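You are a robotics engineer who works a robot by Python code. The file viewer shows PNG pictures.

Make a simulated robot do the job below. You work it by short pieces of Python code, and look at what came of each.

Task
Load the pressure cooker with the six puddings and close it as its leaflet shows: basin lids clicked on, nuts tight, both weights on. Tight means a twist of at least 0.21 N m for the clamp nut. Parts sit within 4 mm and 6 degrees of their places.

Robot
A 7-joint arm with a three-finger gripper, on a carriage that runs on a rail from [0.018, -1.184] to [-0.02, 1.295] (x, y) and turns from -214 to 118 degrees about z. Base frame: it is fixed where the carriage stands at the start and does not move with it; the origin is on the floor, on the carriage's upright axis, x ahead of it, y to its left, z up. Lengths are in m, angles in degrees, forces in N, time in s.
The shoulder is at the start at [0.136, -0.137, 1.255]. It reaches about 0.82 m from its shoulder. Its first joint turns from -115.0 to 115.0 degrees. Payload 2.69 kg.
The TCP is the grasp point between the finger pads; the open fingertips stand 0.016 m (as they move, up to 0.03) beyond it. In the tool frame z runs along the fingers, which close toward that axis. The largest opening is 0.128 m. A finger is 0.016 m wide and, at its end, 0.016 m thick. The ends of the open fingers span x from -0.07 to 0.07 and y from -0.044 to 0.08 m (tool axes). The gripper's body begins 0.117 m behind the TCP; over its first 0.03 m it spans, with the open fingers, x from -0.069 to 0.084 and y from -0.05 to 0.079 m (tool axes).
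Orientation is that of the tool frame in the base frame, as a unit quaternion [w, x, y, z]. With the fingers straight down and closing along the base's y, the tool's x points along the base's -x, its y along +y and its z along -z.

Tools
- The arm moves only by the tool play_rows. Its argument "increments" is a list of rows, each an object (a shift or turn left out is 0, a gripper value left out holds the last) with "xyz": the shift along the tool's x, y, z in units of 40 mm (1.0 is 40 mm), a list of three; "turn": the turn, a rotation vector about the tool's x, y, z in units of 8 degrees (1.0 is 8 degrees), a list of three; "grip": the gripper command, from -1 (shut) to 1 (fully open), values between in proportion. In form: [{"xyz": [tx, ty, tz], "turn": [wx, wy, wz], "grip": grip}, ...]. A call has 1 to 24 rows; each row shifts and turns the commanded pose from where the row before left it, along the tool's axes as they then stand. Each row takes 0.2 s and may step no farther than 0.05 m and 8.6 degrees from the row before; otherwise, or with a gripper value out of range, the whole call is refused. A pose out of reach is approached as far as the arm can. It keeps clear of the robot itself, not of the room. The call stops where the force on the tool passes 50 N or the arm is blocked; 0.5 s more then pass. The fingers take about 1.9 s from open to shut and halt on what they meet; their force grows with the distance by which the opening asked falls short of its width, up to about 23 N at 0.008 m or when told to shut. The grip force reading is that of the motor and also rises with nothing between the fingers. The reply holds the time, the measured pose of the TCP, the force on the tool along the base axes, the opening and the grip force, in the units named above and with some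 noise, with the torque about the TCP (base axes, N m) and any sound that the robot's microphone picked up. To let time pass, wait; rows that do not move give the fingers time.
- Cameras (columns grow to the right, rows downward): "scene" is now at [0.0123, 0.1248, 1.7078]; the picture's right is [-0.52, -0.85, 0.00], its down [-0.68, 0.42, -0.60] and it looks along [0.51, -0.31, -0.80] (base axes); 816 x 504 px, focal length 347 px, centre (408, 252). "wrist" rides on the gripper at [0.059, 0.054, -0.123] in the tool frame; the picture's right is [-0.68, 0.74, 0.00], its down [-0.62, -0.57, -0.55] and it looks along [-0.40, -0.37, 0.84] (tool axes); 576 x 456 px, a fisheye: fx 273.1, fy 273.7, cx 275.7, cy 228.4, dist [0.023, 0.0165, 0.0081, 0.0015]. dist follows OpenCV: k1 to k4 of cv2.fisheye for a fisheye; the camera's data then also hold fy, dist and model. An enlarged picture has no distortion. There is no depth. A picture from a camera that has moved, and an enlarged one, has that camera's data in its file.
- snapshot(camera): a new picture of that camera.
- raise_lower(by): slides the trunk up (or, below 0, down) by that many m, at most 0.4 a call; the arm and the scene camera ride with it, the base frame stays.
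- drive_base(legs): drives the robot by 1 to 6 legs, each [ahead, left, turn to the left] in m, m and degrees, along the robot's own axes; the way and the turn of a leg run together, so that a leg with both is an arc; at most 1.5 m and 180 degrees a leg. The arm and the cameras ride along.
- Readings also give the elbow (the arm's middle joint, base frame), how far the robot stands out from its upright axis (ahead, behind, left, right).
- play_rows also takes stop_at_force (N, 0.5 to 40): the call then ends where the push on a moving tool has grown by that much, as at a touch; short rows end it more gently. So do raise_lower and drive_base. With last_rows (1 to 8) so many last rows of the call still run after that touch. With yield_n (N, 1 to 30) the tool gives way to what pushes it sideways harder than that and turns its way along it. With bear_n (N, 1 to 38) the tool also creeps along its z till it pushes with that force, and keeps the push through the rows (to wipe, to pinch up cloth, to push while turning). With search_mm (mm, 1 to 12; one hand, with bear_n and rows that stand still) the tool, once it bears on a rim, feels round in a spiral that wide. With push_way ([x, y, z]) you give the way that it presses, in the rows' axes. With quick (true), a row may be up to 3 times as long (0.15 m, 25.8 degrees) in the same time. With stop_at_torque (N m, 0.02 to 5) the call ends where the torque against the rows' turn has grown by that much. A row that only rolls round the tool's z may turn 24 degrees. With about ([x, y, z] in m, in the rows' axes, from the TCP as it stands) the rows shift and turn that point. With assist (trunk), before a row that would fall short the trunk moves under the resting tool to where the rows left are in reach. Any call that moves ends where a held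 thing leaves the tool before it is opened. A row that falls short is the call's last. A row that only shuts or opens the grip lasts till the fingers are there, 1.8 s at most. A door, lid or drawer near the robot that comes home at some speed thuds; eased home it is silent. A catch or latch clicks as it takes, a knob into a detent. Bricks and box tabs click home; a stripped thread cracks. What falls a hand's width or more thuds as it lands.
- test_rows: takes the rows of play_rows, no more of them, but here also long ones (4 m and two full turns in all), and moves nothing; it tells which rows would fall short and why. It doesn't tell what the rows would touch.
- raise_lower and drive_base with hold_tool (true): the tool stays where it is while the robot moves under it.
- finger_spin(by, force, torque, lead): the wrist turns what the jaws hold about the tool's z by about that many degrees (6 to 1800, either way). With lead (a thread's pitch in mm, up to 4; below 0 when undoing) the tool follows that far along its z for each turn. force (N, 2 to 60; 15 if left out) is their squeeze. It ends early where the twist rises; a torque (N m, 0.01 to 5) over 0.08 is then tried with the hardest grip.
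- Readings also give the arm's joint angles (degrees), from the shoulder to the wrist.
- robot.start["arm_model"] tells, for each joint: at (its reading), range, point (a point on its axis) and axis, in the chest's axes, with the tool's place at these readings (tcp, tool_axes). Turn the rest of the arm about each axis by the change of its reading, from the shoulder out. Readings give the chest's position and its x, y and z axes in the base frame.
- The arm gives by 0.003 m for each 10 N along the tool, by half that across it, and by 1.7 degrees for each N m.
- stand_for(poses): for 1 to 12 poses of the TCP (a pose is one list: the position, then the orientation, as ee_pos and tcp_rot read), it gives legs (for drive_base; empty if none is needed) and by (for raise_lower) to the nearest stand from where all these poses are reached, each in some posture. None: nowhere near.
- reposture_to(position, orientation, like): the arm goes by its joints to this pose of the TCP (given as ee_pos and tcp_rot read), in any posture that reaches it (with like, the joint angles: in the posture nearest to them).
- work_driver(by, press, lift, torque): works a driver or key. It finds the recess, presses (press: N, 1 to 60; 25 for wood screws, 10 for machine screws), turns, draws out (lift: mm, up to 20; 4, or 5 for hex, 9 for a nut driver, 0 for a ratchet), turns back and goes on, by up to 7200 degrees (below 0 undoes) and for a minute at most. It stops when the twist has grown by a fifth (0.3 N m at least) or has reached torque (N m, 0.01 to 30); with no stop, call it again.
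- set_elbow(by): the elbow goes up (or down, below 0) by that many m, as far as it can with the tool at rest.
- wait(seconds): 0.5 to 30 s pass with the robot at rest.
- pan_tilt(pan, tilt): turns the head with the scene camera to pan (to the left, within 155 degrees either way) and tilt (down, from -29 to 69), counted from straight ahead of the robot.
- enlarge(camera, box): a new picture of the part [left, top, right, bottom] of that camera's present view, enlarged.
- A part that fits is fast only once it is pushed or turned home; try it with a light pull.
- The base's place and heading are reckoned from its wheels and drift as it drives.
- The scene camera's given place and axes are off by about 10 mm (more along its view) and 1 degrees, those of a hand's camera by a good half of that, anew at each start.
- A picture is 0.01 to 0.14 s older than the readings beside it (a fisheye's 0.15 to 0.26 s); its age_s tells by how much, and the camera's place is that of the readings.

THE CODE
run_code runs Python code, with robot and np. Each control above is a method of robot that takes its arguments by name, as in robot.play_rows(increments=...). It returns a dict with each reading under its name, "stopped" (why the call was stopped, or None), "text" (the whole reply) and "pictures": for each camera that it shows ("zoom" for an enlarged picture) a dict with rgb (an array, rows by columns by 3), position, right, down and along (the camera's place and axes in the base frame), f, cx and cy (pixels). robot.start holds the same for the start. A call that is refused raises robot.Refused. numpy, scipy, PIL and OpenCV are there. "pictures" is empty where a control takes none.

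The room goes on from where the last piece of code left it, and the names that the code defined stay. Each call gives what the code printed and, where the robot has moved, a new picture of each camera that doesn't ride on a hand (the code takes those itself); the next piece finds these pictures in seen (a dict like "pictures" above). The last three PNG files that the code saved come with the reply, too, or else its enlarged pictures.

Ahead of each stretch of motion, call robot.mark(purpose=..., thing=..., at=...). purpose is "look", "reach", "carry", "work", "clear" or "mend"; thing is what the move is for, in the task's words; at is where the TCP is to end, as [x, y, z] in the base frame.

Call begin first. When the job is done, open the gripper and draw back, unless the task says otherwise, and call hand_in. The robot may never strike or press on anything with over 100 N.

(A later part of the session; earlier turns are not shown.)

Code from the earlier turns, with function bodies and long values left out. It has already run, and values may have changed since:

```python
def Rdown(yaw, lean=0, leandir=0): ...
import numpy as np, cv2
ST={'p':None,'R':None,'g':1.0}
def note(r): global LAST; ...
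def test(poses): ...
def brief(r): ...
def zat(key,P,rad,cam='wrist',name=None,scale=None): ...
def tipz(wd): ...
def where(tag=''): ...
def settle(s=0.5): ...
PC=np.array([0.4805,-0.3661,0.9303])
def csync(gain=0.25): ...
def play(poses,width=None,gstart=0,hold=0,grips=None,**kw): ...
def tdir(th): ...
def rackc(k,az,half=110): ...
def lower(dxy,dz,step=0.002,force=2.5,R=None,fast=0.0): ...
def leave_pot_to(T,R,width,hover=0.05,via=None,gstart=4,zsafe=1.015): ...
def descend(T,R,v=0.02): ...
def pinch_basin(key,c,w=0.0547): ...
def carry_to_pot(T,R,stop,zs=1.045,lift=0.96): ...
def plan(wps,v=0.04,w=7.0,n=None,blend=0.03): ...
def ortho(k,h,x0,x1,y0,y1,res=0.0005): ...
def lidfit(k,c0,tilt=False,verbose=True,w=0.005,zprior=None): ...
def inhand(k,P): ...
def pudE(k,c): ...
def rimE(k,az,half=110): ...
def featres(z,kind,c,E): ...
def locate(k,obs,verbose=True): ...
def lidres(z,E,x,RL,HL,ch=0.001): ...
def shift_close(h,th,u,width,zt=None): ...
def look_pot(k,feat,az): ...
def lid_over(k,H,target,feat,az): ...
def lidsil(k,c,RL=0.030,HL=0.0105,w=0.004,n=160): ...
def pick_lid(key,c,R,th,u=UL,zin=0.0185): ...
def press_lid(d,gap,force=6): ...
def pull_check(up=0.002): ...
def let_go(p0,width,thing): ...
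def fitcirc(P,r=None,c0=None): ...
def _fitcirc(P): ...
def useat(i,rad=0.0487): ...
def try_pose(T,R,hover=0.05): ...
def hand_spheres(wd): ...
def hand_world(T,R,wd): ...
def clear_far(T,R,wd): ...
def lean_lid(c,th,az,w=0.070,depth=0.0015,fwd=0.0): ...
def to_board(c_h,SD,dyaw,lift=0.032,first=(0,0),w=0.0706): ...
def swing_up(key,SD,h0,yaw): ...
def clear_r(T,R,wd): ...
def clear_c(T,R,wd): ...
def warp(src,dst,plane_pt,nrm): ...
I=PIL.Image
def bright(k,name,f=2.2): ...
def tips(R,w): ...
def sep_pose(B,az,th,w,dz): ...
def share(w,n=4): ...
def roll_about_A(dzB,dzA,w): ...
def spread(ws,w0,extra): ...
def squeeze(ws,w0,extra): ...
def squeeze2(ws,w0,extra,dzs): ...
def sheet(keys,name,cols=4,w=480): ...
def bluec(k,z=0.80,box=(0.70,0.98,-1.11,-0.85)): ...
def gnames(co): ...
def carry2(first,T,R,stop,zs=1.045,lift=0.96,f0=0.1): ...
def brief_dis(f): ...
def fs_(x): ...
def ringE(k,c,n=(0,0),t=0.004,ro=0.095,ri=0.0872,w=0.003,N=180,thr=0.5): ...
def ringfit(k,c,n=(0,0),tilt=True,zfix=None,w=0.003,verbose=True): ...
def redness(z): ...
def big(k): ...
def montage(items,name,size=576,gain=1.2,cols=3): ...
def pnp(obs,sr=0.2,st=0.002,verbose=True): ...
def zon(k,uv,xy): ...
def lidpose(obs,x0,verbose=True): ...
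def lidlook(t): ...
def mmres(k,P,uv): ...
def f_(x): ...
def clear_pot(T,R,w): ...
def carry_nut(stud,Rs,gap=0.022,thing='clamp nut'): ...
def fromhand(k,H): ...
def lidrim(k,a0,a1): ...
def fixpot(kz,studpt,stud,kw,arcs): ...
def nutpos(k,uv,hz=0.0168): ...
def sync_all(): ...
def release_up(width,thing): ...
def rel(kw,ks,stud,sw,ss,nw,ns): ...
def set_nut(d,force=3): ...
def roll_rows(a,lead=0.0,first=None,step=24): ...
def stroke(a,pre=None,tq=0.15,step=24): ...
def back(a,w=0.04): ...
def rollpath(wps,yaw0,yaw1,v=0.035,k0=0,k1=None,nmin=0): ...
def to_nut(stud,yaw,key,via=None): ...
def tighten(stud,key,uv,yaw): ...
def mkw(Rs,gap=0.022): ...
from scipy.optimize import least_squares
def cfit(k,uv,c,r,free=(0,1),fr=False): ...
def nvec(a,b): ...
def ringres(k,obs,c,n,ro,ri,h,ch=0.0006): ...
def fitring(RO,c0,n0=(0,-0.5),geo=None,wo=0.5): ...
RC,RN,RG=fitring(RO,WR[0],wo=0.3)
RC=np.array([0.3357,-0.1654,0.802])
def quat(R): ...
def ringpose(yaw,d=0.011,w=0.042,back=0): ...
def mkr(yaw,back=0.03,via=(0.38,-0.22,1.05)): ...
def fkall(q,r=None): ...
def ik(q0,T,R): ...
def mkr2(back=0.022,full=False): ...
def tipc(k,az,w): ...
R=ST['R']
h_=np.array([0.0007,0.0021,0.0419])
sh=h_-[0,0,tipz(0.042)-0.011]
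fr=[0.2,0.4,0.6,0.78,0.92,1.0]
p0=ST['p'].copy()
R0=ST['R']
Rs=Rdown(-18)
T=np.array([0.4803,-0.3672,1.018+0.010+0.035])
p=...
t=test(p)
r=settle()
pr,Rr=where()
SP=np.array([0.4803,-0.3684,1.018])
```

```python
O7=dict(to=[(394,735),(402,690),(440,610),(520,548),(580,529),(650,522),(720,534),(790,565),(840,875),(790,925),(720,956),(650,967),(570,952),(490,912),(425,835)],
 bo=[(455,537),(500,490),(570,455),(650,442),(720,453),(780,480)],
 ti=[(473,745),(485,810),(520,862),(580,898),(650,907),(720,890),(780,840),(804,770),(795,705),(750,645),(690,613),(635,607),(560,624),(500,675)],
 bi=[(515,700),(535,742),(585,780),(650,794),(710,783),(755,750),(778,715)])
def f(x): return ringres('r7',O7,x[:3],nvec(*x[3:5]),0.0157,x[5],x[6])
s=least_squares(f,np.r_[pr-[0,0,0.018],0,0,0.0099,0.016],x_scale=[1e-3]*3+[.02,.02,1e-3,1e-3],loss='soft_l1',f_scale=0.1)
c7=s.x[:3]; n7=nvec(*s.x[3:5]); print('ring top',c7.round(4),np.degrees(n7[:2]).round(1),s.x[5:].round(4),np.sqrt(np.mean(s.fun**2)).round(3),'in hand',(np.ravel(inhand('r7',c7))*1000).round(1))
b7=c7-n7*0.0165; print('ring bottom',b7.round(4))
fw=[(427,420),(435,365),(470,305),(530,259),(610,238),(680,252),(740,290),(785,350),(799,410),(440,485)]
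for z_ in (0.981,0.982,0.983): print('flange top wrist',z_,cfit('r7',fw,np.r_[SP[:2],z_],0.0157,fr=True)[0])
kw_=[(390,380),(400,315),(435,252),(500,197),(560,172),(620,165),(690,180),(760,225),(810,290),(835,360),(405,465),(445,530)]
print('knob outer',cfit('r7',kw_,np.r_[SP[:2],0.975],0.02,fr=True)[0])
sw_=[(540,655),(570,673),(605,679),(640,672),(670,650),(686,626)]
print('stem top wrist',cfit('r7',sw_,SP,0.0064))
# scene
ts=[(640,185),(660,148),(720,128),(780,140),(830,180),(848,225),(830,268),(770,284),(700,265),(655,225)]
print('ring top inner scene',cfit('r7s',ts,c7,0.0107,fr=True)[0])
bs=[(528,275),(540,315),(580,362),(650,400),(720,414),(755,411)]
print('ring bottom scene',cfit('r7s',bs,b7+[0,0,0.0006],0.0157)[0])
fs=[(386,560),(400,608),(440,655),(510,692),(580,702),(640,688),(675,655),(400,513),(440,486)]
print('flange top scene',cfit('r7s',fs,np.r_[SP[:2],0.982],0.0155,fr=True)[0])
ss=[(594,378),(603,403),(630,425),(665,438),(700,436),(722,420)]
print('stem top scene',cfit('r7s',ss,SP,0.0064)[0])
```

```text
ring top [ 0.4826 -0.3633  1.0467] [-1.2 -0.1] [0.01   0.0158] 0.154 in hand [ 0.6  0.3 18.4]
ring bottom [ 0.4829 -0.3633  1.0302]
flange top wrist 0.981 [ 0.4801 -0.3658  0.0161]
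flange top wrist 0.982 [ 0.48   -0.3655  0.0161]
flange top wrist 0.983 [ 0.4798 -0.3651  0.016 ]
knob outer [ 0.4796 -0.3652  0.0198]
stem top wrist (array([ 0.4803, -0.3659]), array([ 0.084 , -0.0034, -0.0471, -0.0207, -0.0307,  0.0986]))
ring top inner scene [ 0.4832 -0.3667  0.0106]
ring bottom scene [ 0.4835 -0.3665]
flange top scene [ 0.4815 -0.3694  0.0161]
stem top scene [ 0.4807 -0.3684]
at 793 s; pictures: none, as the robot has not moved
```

```python
csync(); p0=ST['p'].copy(); R=ST['R']; g=0.0122; d=np.array([-0.0026,-0.0022,0])
robot.mark(purpose='carry',thing='brass ring weight',at=(p0+d-[0,0,g+0.036]).tolist())
zs=[0.002,0.005,0.0075,0.0095,0.0115,0.0135,0.0155,0.018,0.022,0.027,0.032,0.037,0.041,0.044,0.0465,0.0485,0.050,0.052]
r=play([(p0+d*min((i+1)/2,1)-[0,0,z],R) for i,z in enumerate(zs)],stop_at_force=2.5); r=settle(); brief(r); p_,R_=where(); print('went down',p0[2]-p_[2],'of',g+0.036)
zat('r8',SP-[0,0,0.02],0.04,'wrist','r8.png')
zat('r8s',SP-[0,0,0.02],0.05,'scene','r8s.png')
```

```text
t 797.0 p [ 0.4805 -0.3679  1.0191] err [ 0. -3.  6.] [ 0.16 -0.04  0.26] F [-0.4, -0.2, 0.4] T [0.01, -0.01, -0.02] w 0.0317 gf 22.5 q [61, -41, 30, 103, -15, 56, -18] chest z 1.1965 ["joints allow a turn about the tool's z of: [200.0, -150.0]", "stopped in row 16: the force on the tool changed by as much as was asked; the commanded pose now lies on the row's line, as far along as the tool got"]
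STOPPED stopped in row 16: the force on the tool changed by as much as was asked; the commanded pose now lies on the row's line, as far along as the tool got
t 797.5 p [ 0.4805 -0.3679  1.019 ] err [ 1.6 -0.1  0.7] [ 0.11 -0.09  0.18] F [0.4, 0.7, 0.6] T [-0.02, 0.03, -0.02] w 0.0317 gf 22.6 q [61, -41, 30, 103, -15, 56, -18] chest z 1.1965 ['mean force: [0.11, -0.04, 0.45]']
 cam pose [ 0.4789 -0.3678  1.0183] yaw,lean x,y [-17.83  -0.1    0.17] err mm [-0.  0. -0.] [0.06 0.05 0.08]
went down 0.046757170617759414 of 0.0482
at 798 s; pictures: scene, r8.png, r8s.png
```

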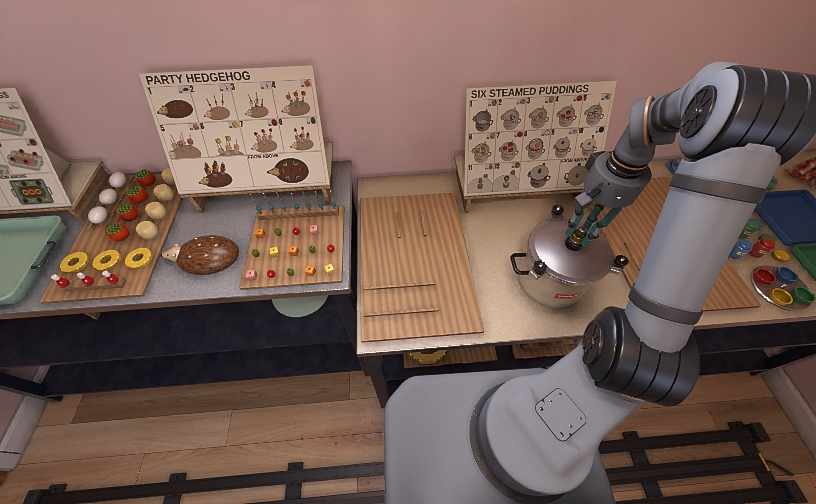

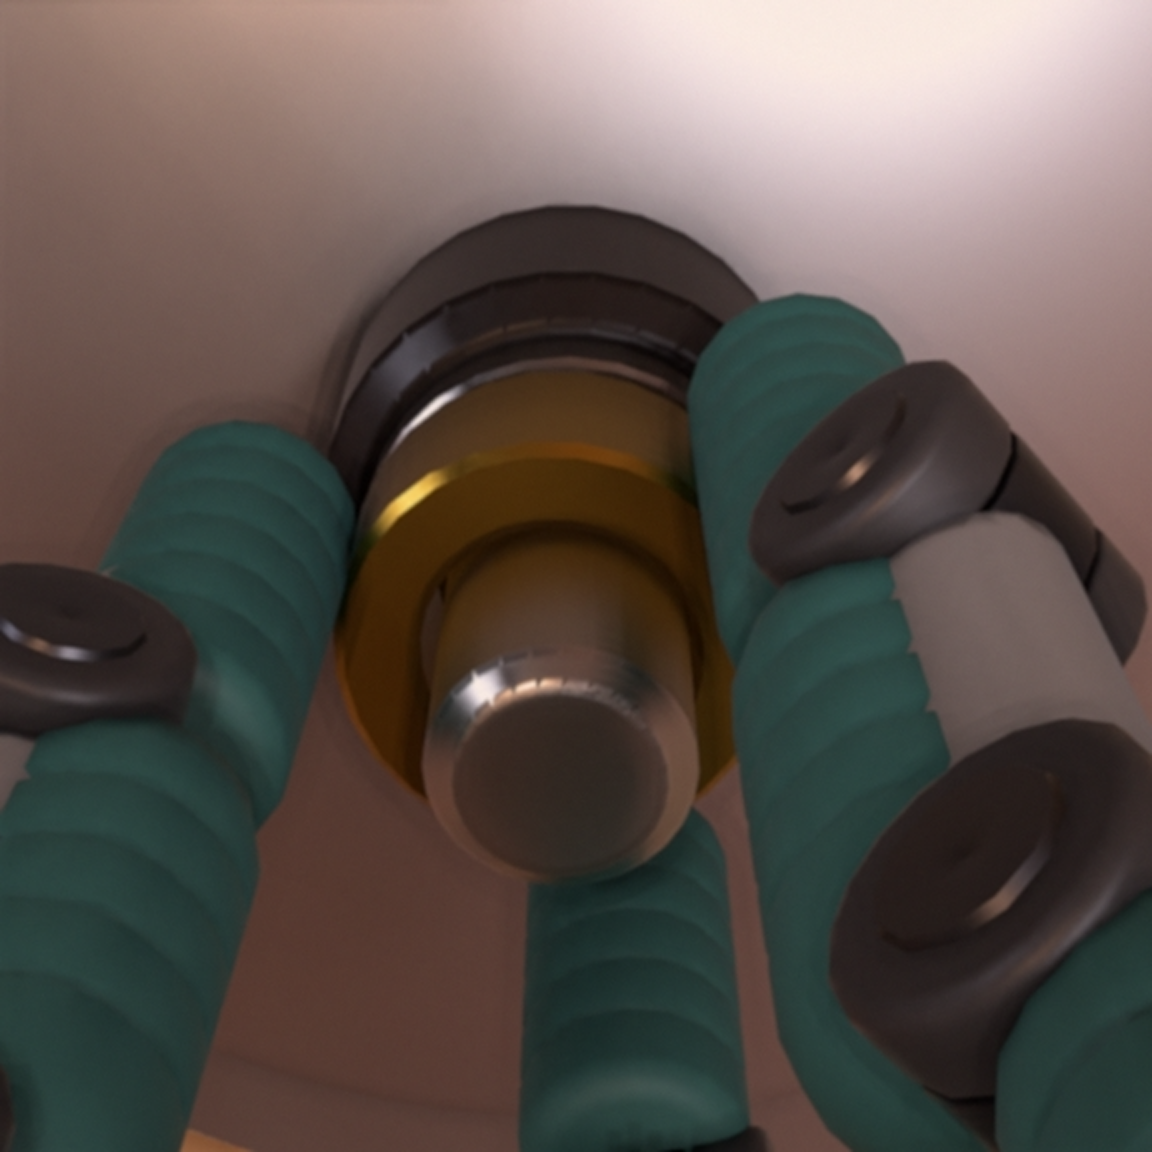

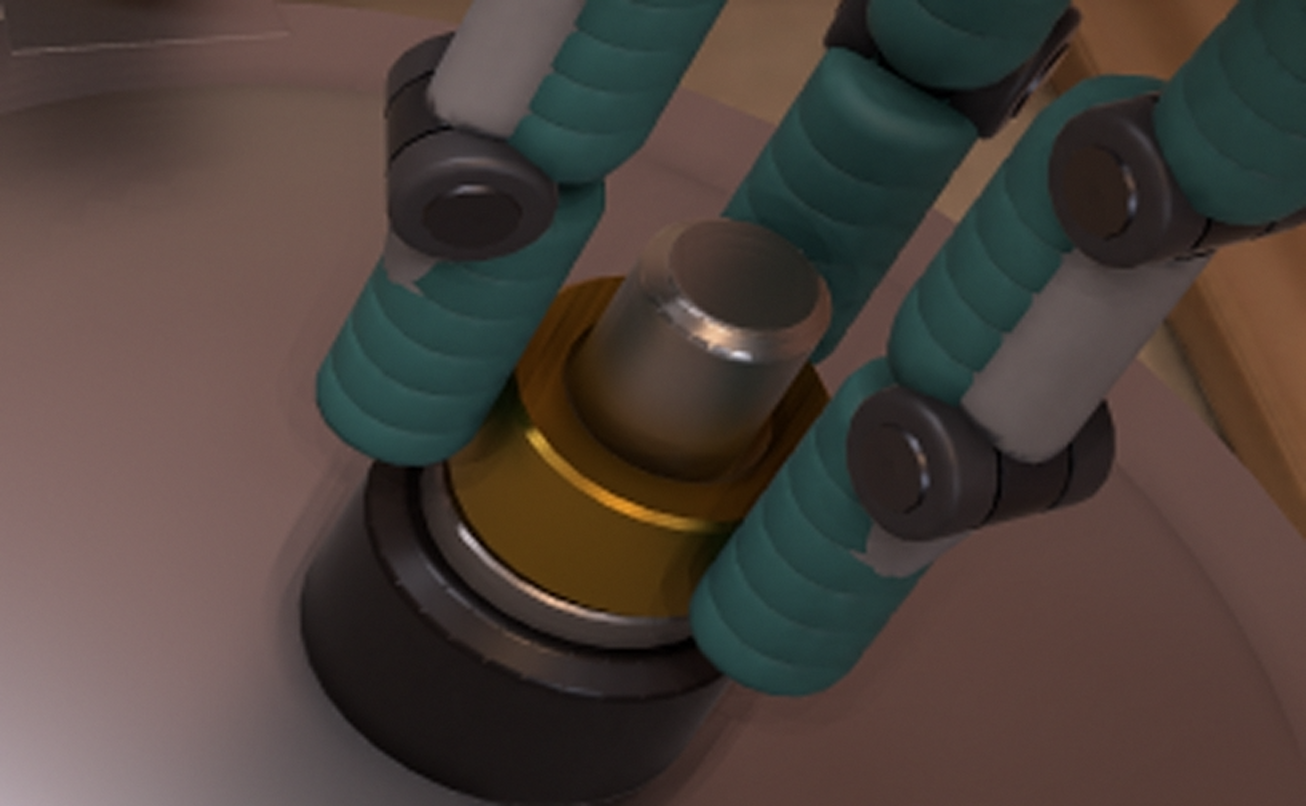

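```python
T=ST['p']+[0.0,0.0,0.14]
robot.mark(purpose='clear',thing='brass ring weight',at=T.tolist())
release_up(0.044,'brass ring weight')
p=plan([(T,None)],v=0.03); t=test(p); print(len(p),t); assert t.startswith('every')
r=play(p,width=0.128,gstart=1); r=robot.wait(seconds=1.5); note(r); brief(r); where()
zat('f1',np.r_[PC[:2],0.95],0.15,'wrist','f1.png')
zat('f1s',np.r_[PC[:2],0.93],0.19,'scene','f1s.png')
zat('f2s',np.r_[PC[:2],0.99],0.05,'scene','f2s.png')
```

```text
t 798.3 p [ 0.4805 -0.3679  1.019 ] err [ 1.6 -0.1  0.7] [-0.   -0.07  0.18] F [0.4, -0.2, 0.1] T [-0.04, 0.0, -0.03] w 0.044 gf 0.0 q [61, -41, 30, 103, -15, 56, -18] chest z 1.1965 ['mean force: [0.19, 0.12, -0.15]', "joints allow a turn about the tool's z of: [200.0, -150.0]"]
6 every row is in reach
t 800.0 p [ 0.4803 -0.3661  1.1597] err [1.4 1.7 1.4] [-0.38  0.04  0.11] F [0.0, 0.0, 0.5] T [-0.01, -0.01, -0.02] w 0.1281 gf 0.2 q [55, -33, 18, 85, -28, 92, -32] chest z 1.1965 ["joints allow a turn about the tool's z of: [220.0, -140.0]"]
t 801.5 p [ 0.4804 -0.3664  1.1594] err [1.5 1.4 1.1] [-0.49  0.06  0.11] F [1.1, 0.4, -0.4] T [0.02, 0.02, 0.04] w 0.1281 gf 0.2 q [55, -33, 18, 85, -28, 92, -32] chest z 1.1965 ['mean force: [0.03, -0.14, 0.1]']
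 cam pose [ 0.4797 -0.3649  1.1597] yaw,lean x,y [-17.77  -0.16  -0.26] err mm [0.7 2.9 1.4] [-0.43  0.05  0.06]
at 801 s; pictures: scene, f1.png, f1s.png, f2s.png
```

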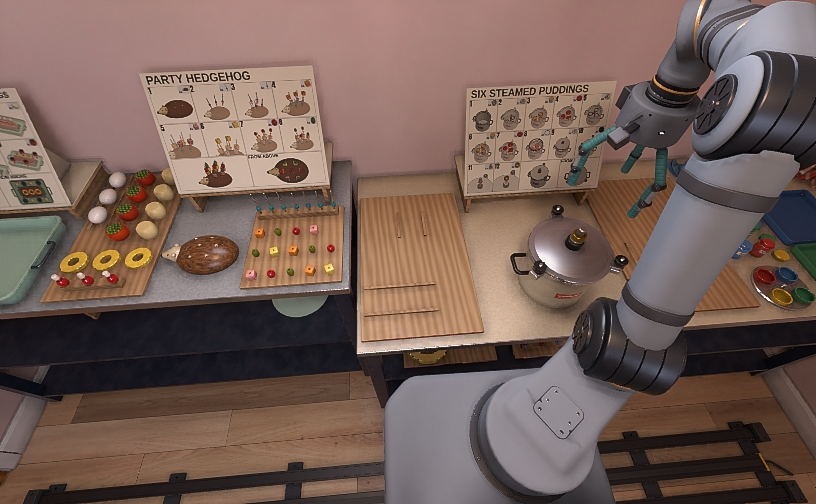

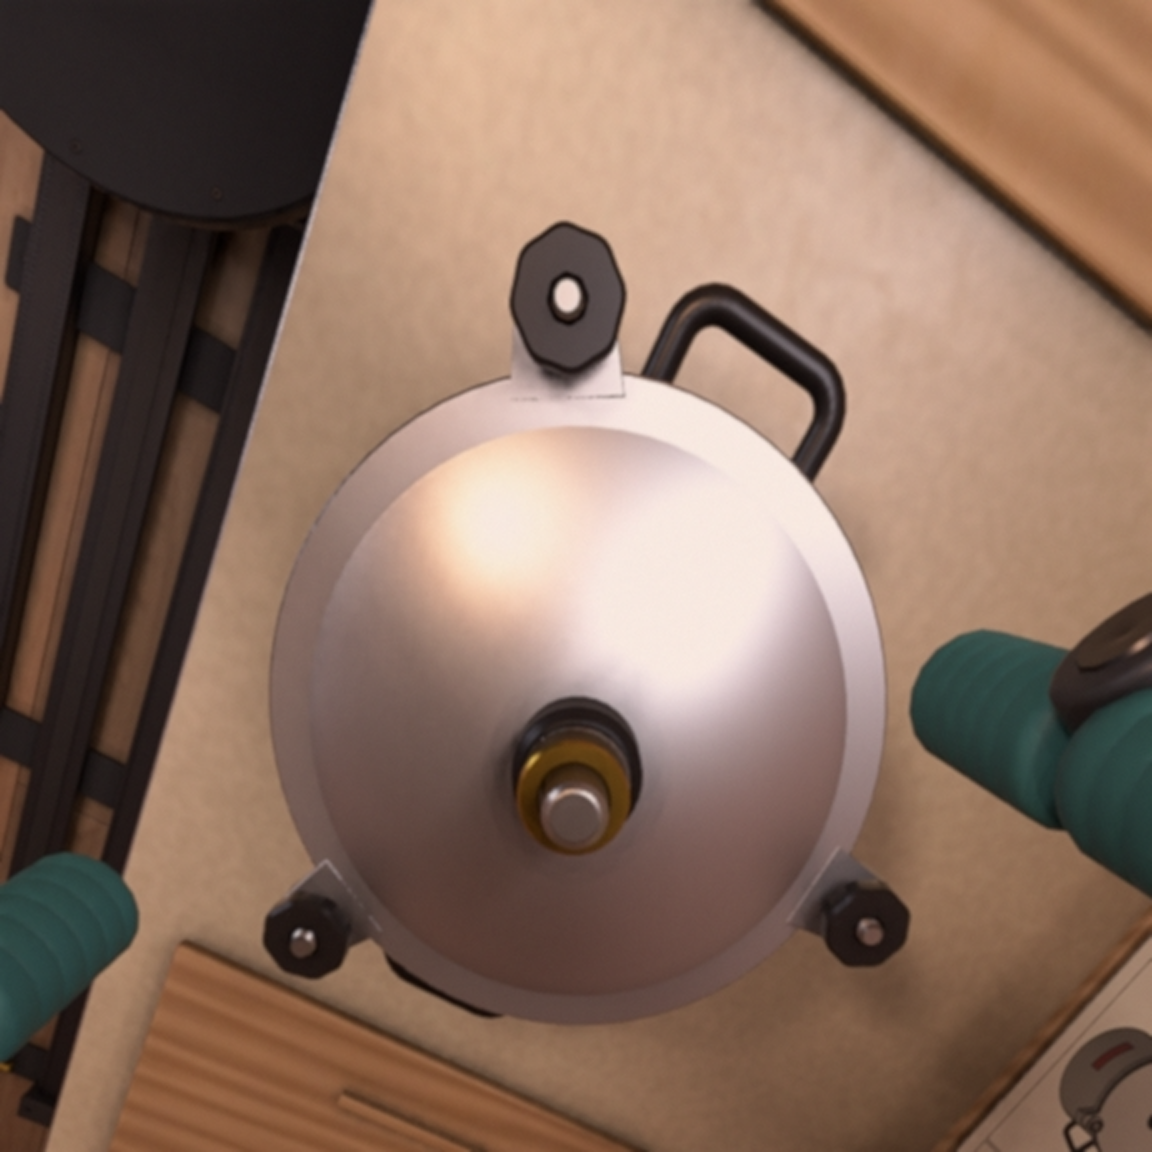

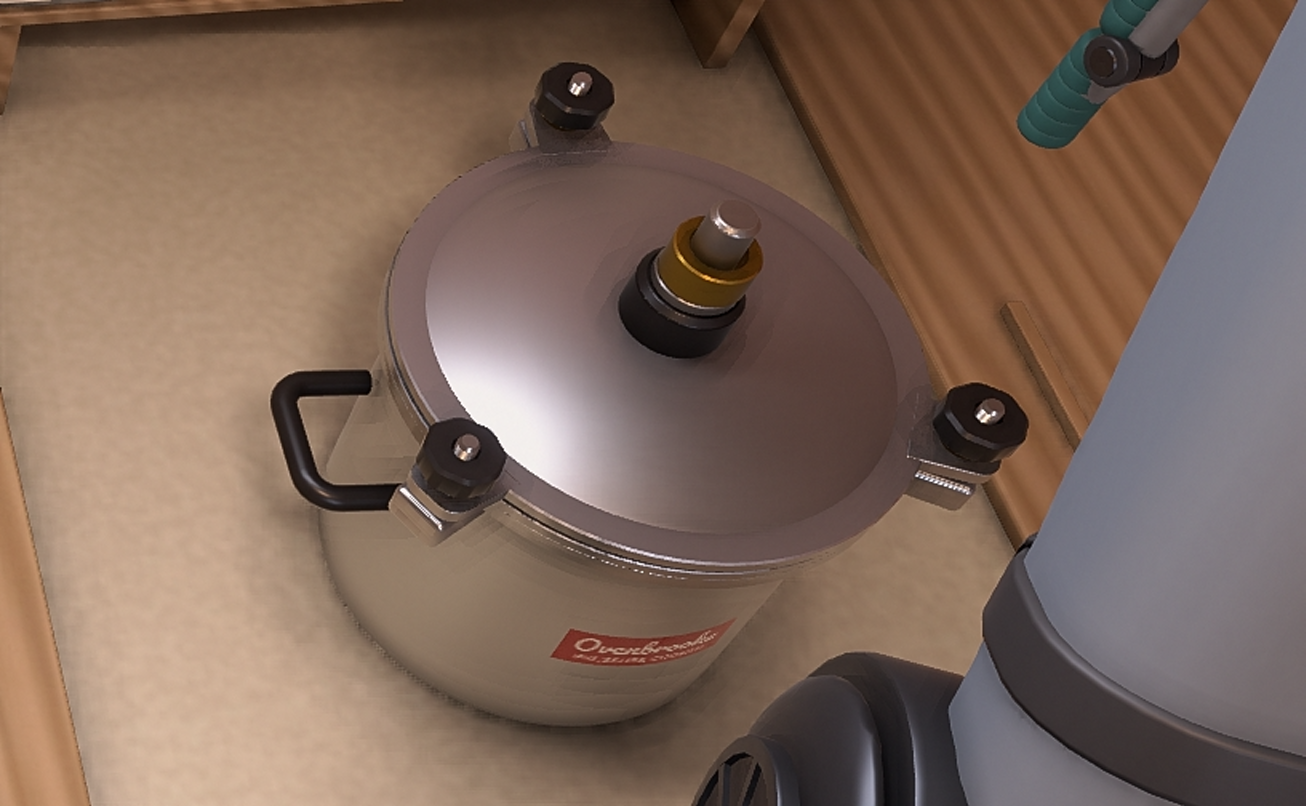

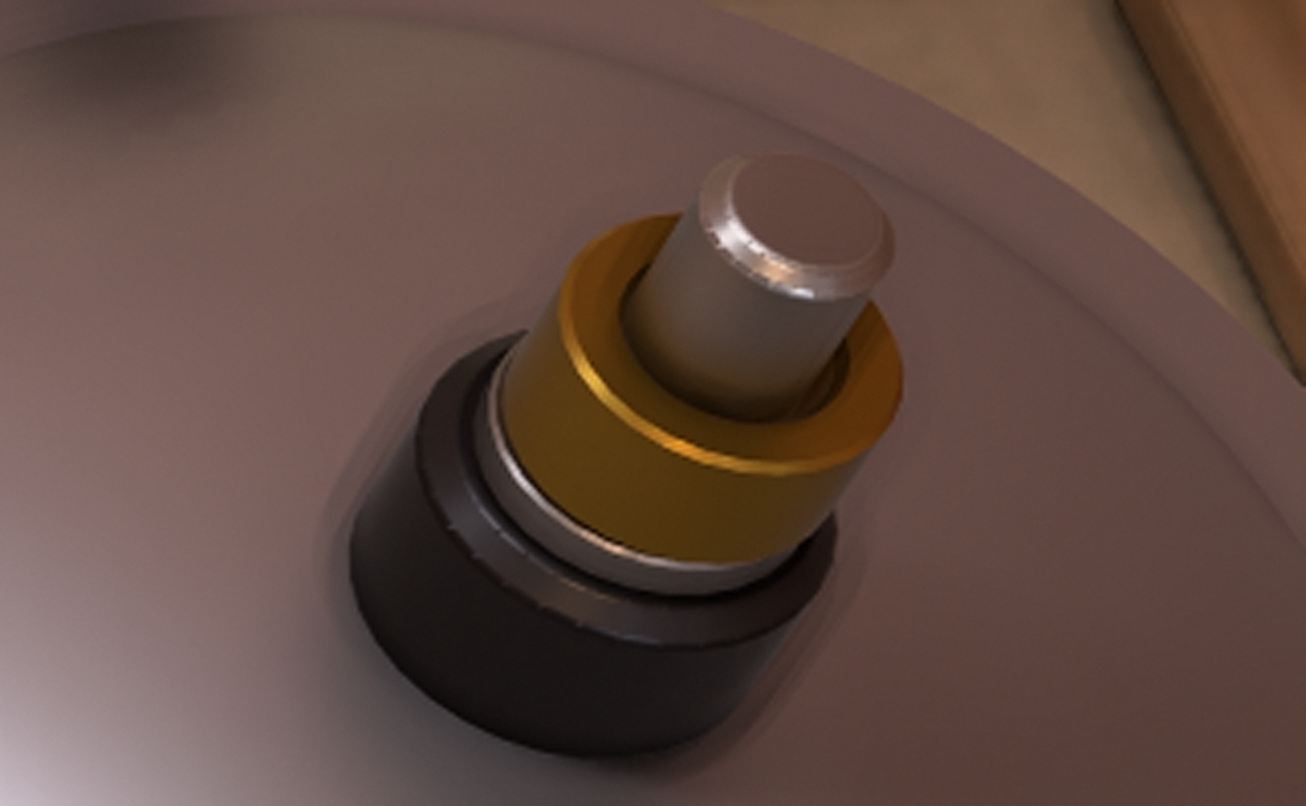

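```python
z=robot.enlarge(camera='scene',box=[455,75,625,200])['pictures']['zoom']; I.fromarray(np.clip(z['rgb']*1.25,0,255).astype(np.uint8)).save('g1.png')
z=robot.enlarge(camera='scene',box=[590,135,816,335])['pictures']['zoom']; I.fromarray(z['rgb']).save('g2.png')
I.fromarray(robot.start['pictures']['scene']['rgb']).save('g3.png')
```

```text
at 801 s; pictures: g1.png, g2.png, g3.png
```

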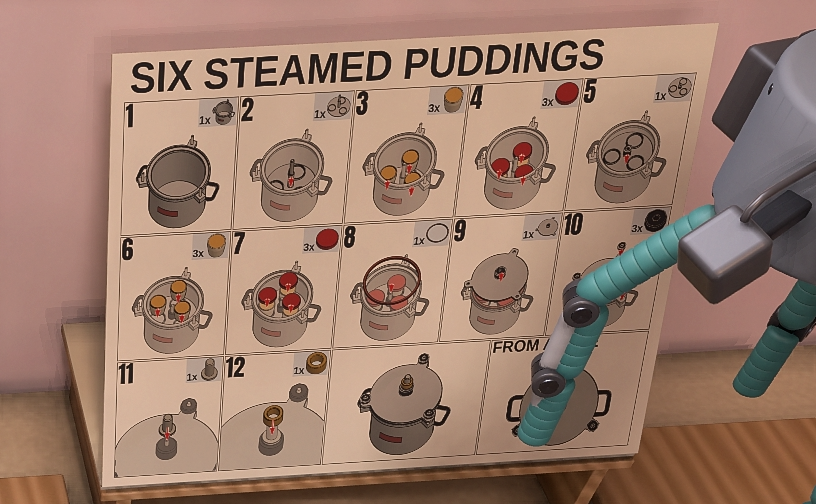

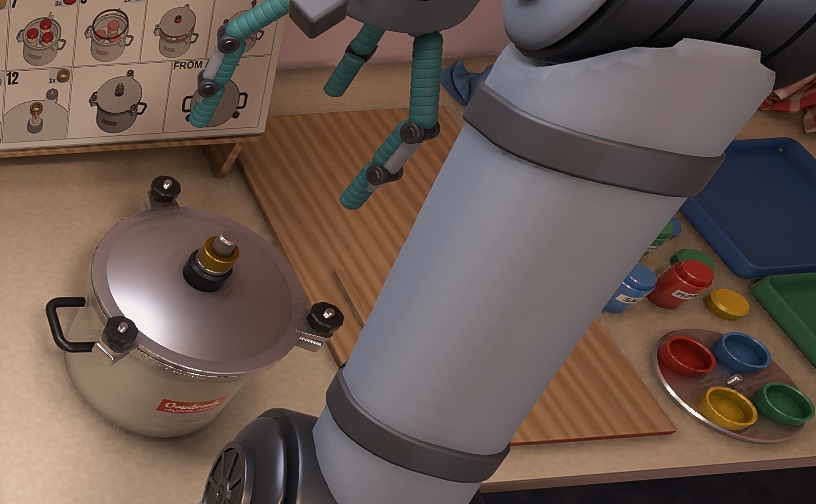

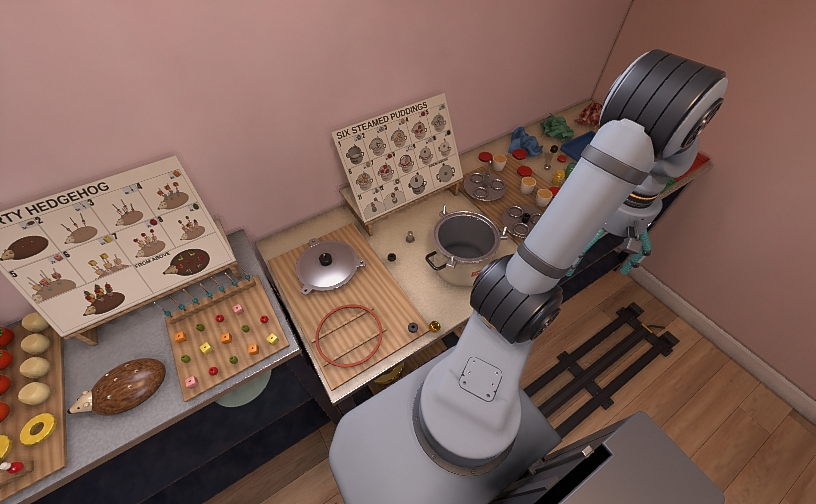

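Request:
hand_in()

```text
Handed in.
```

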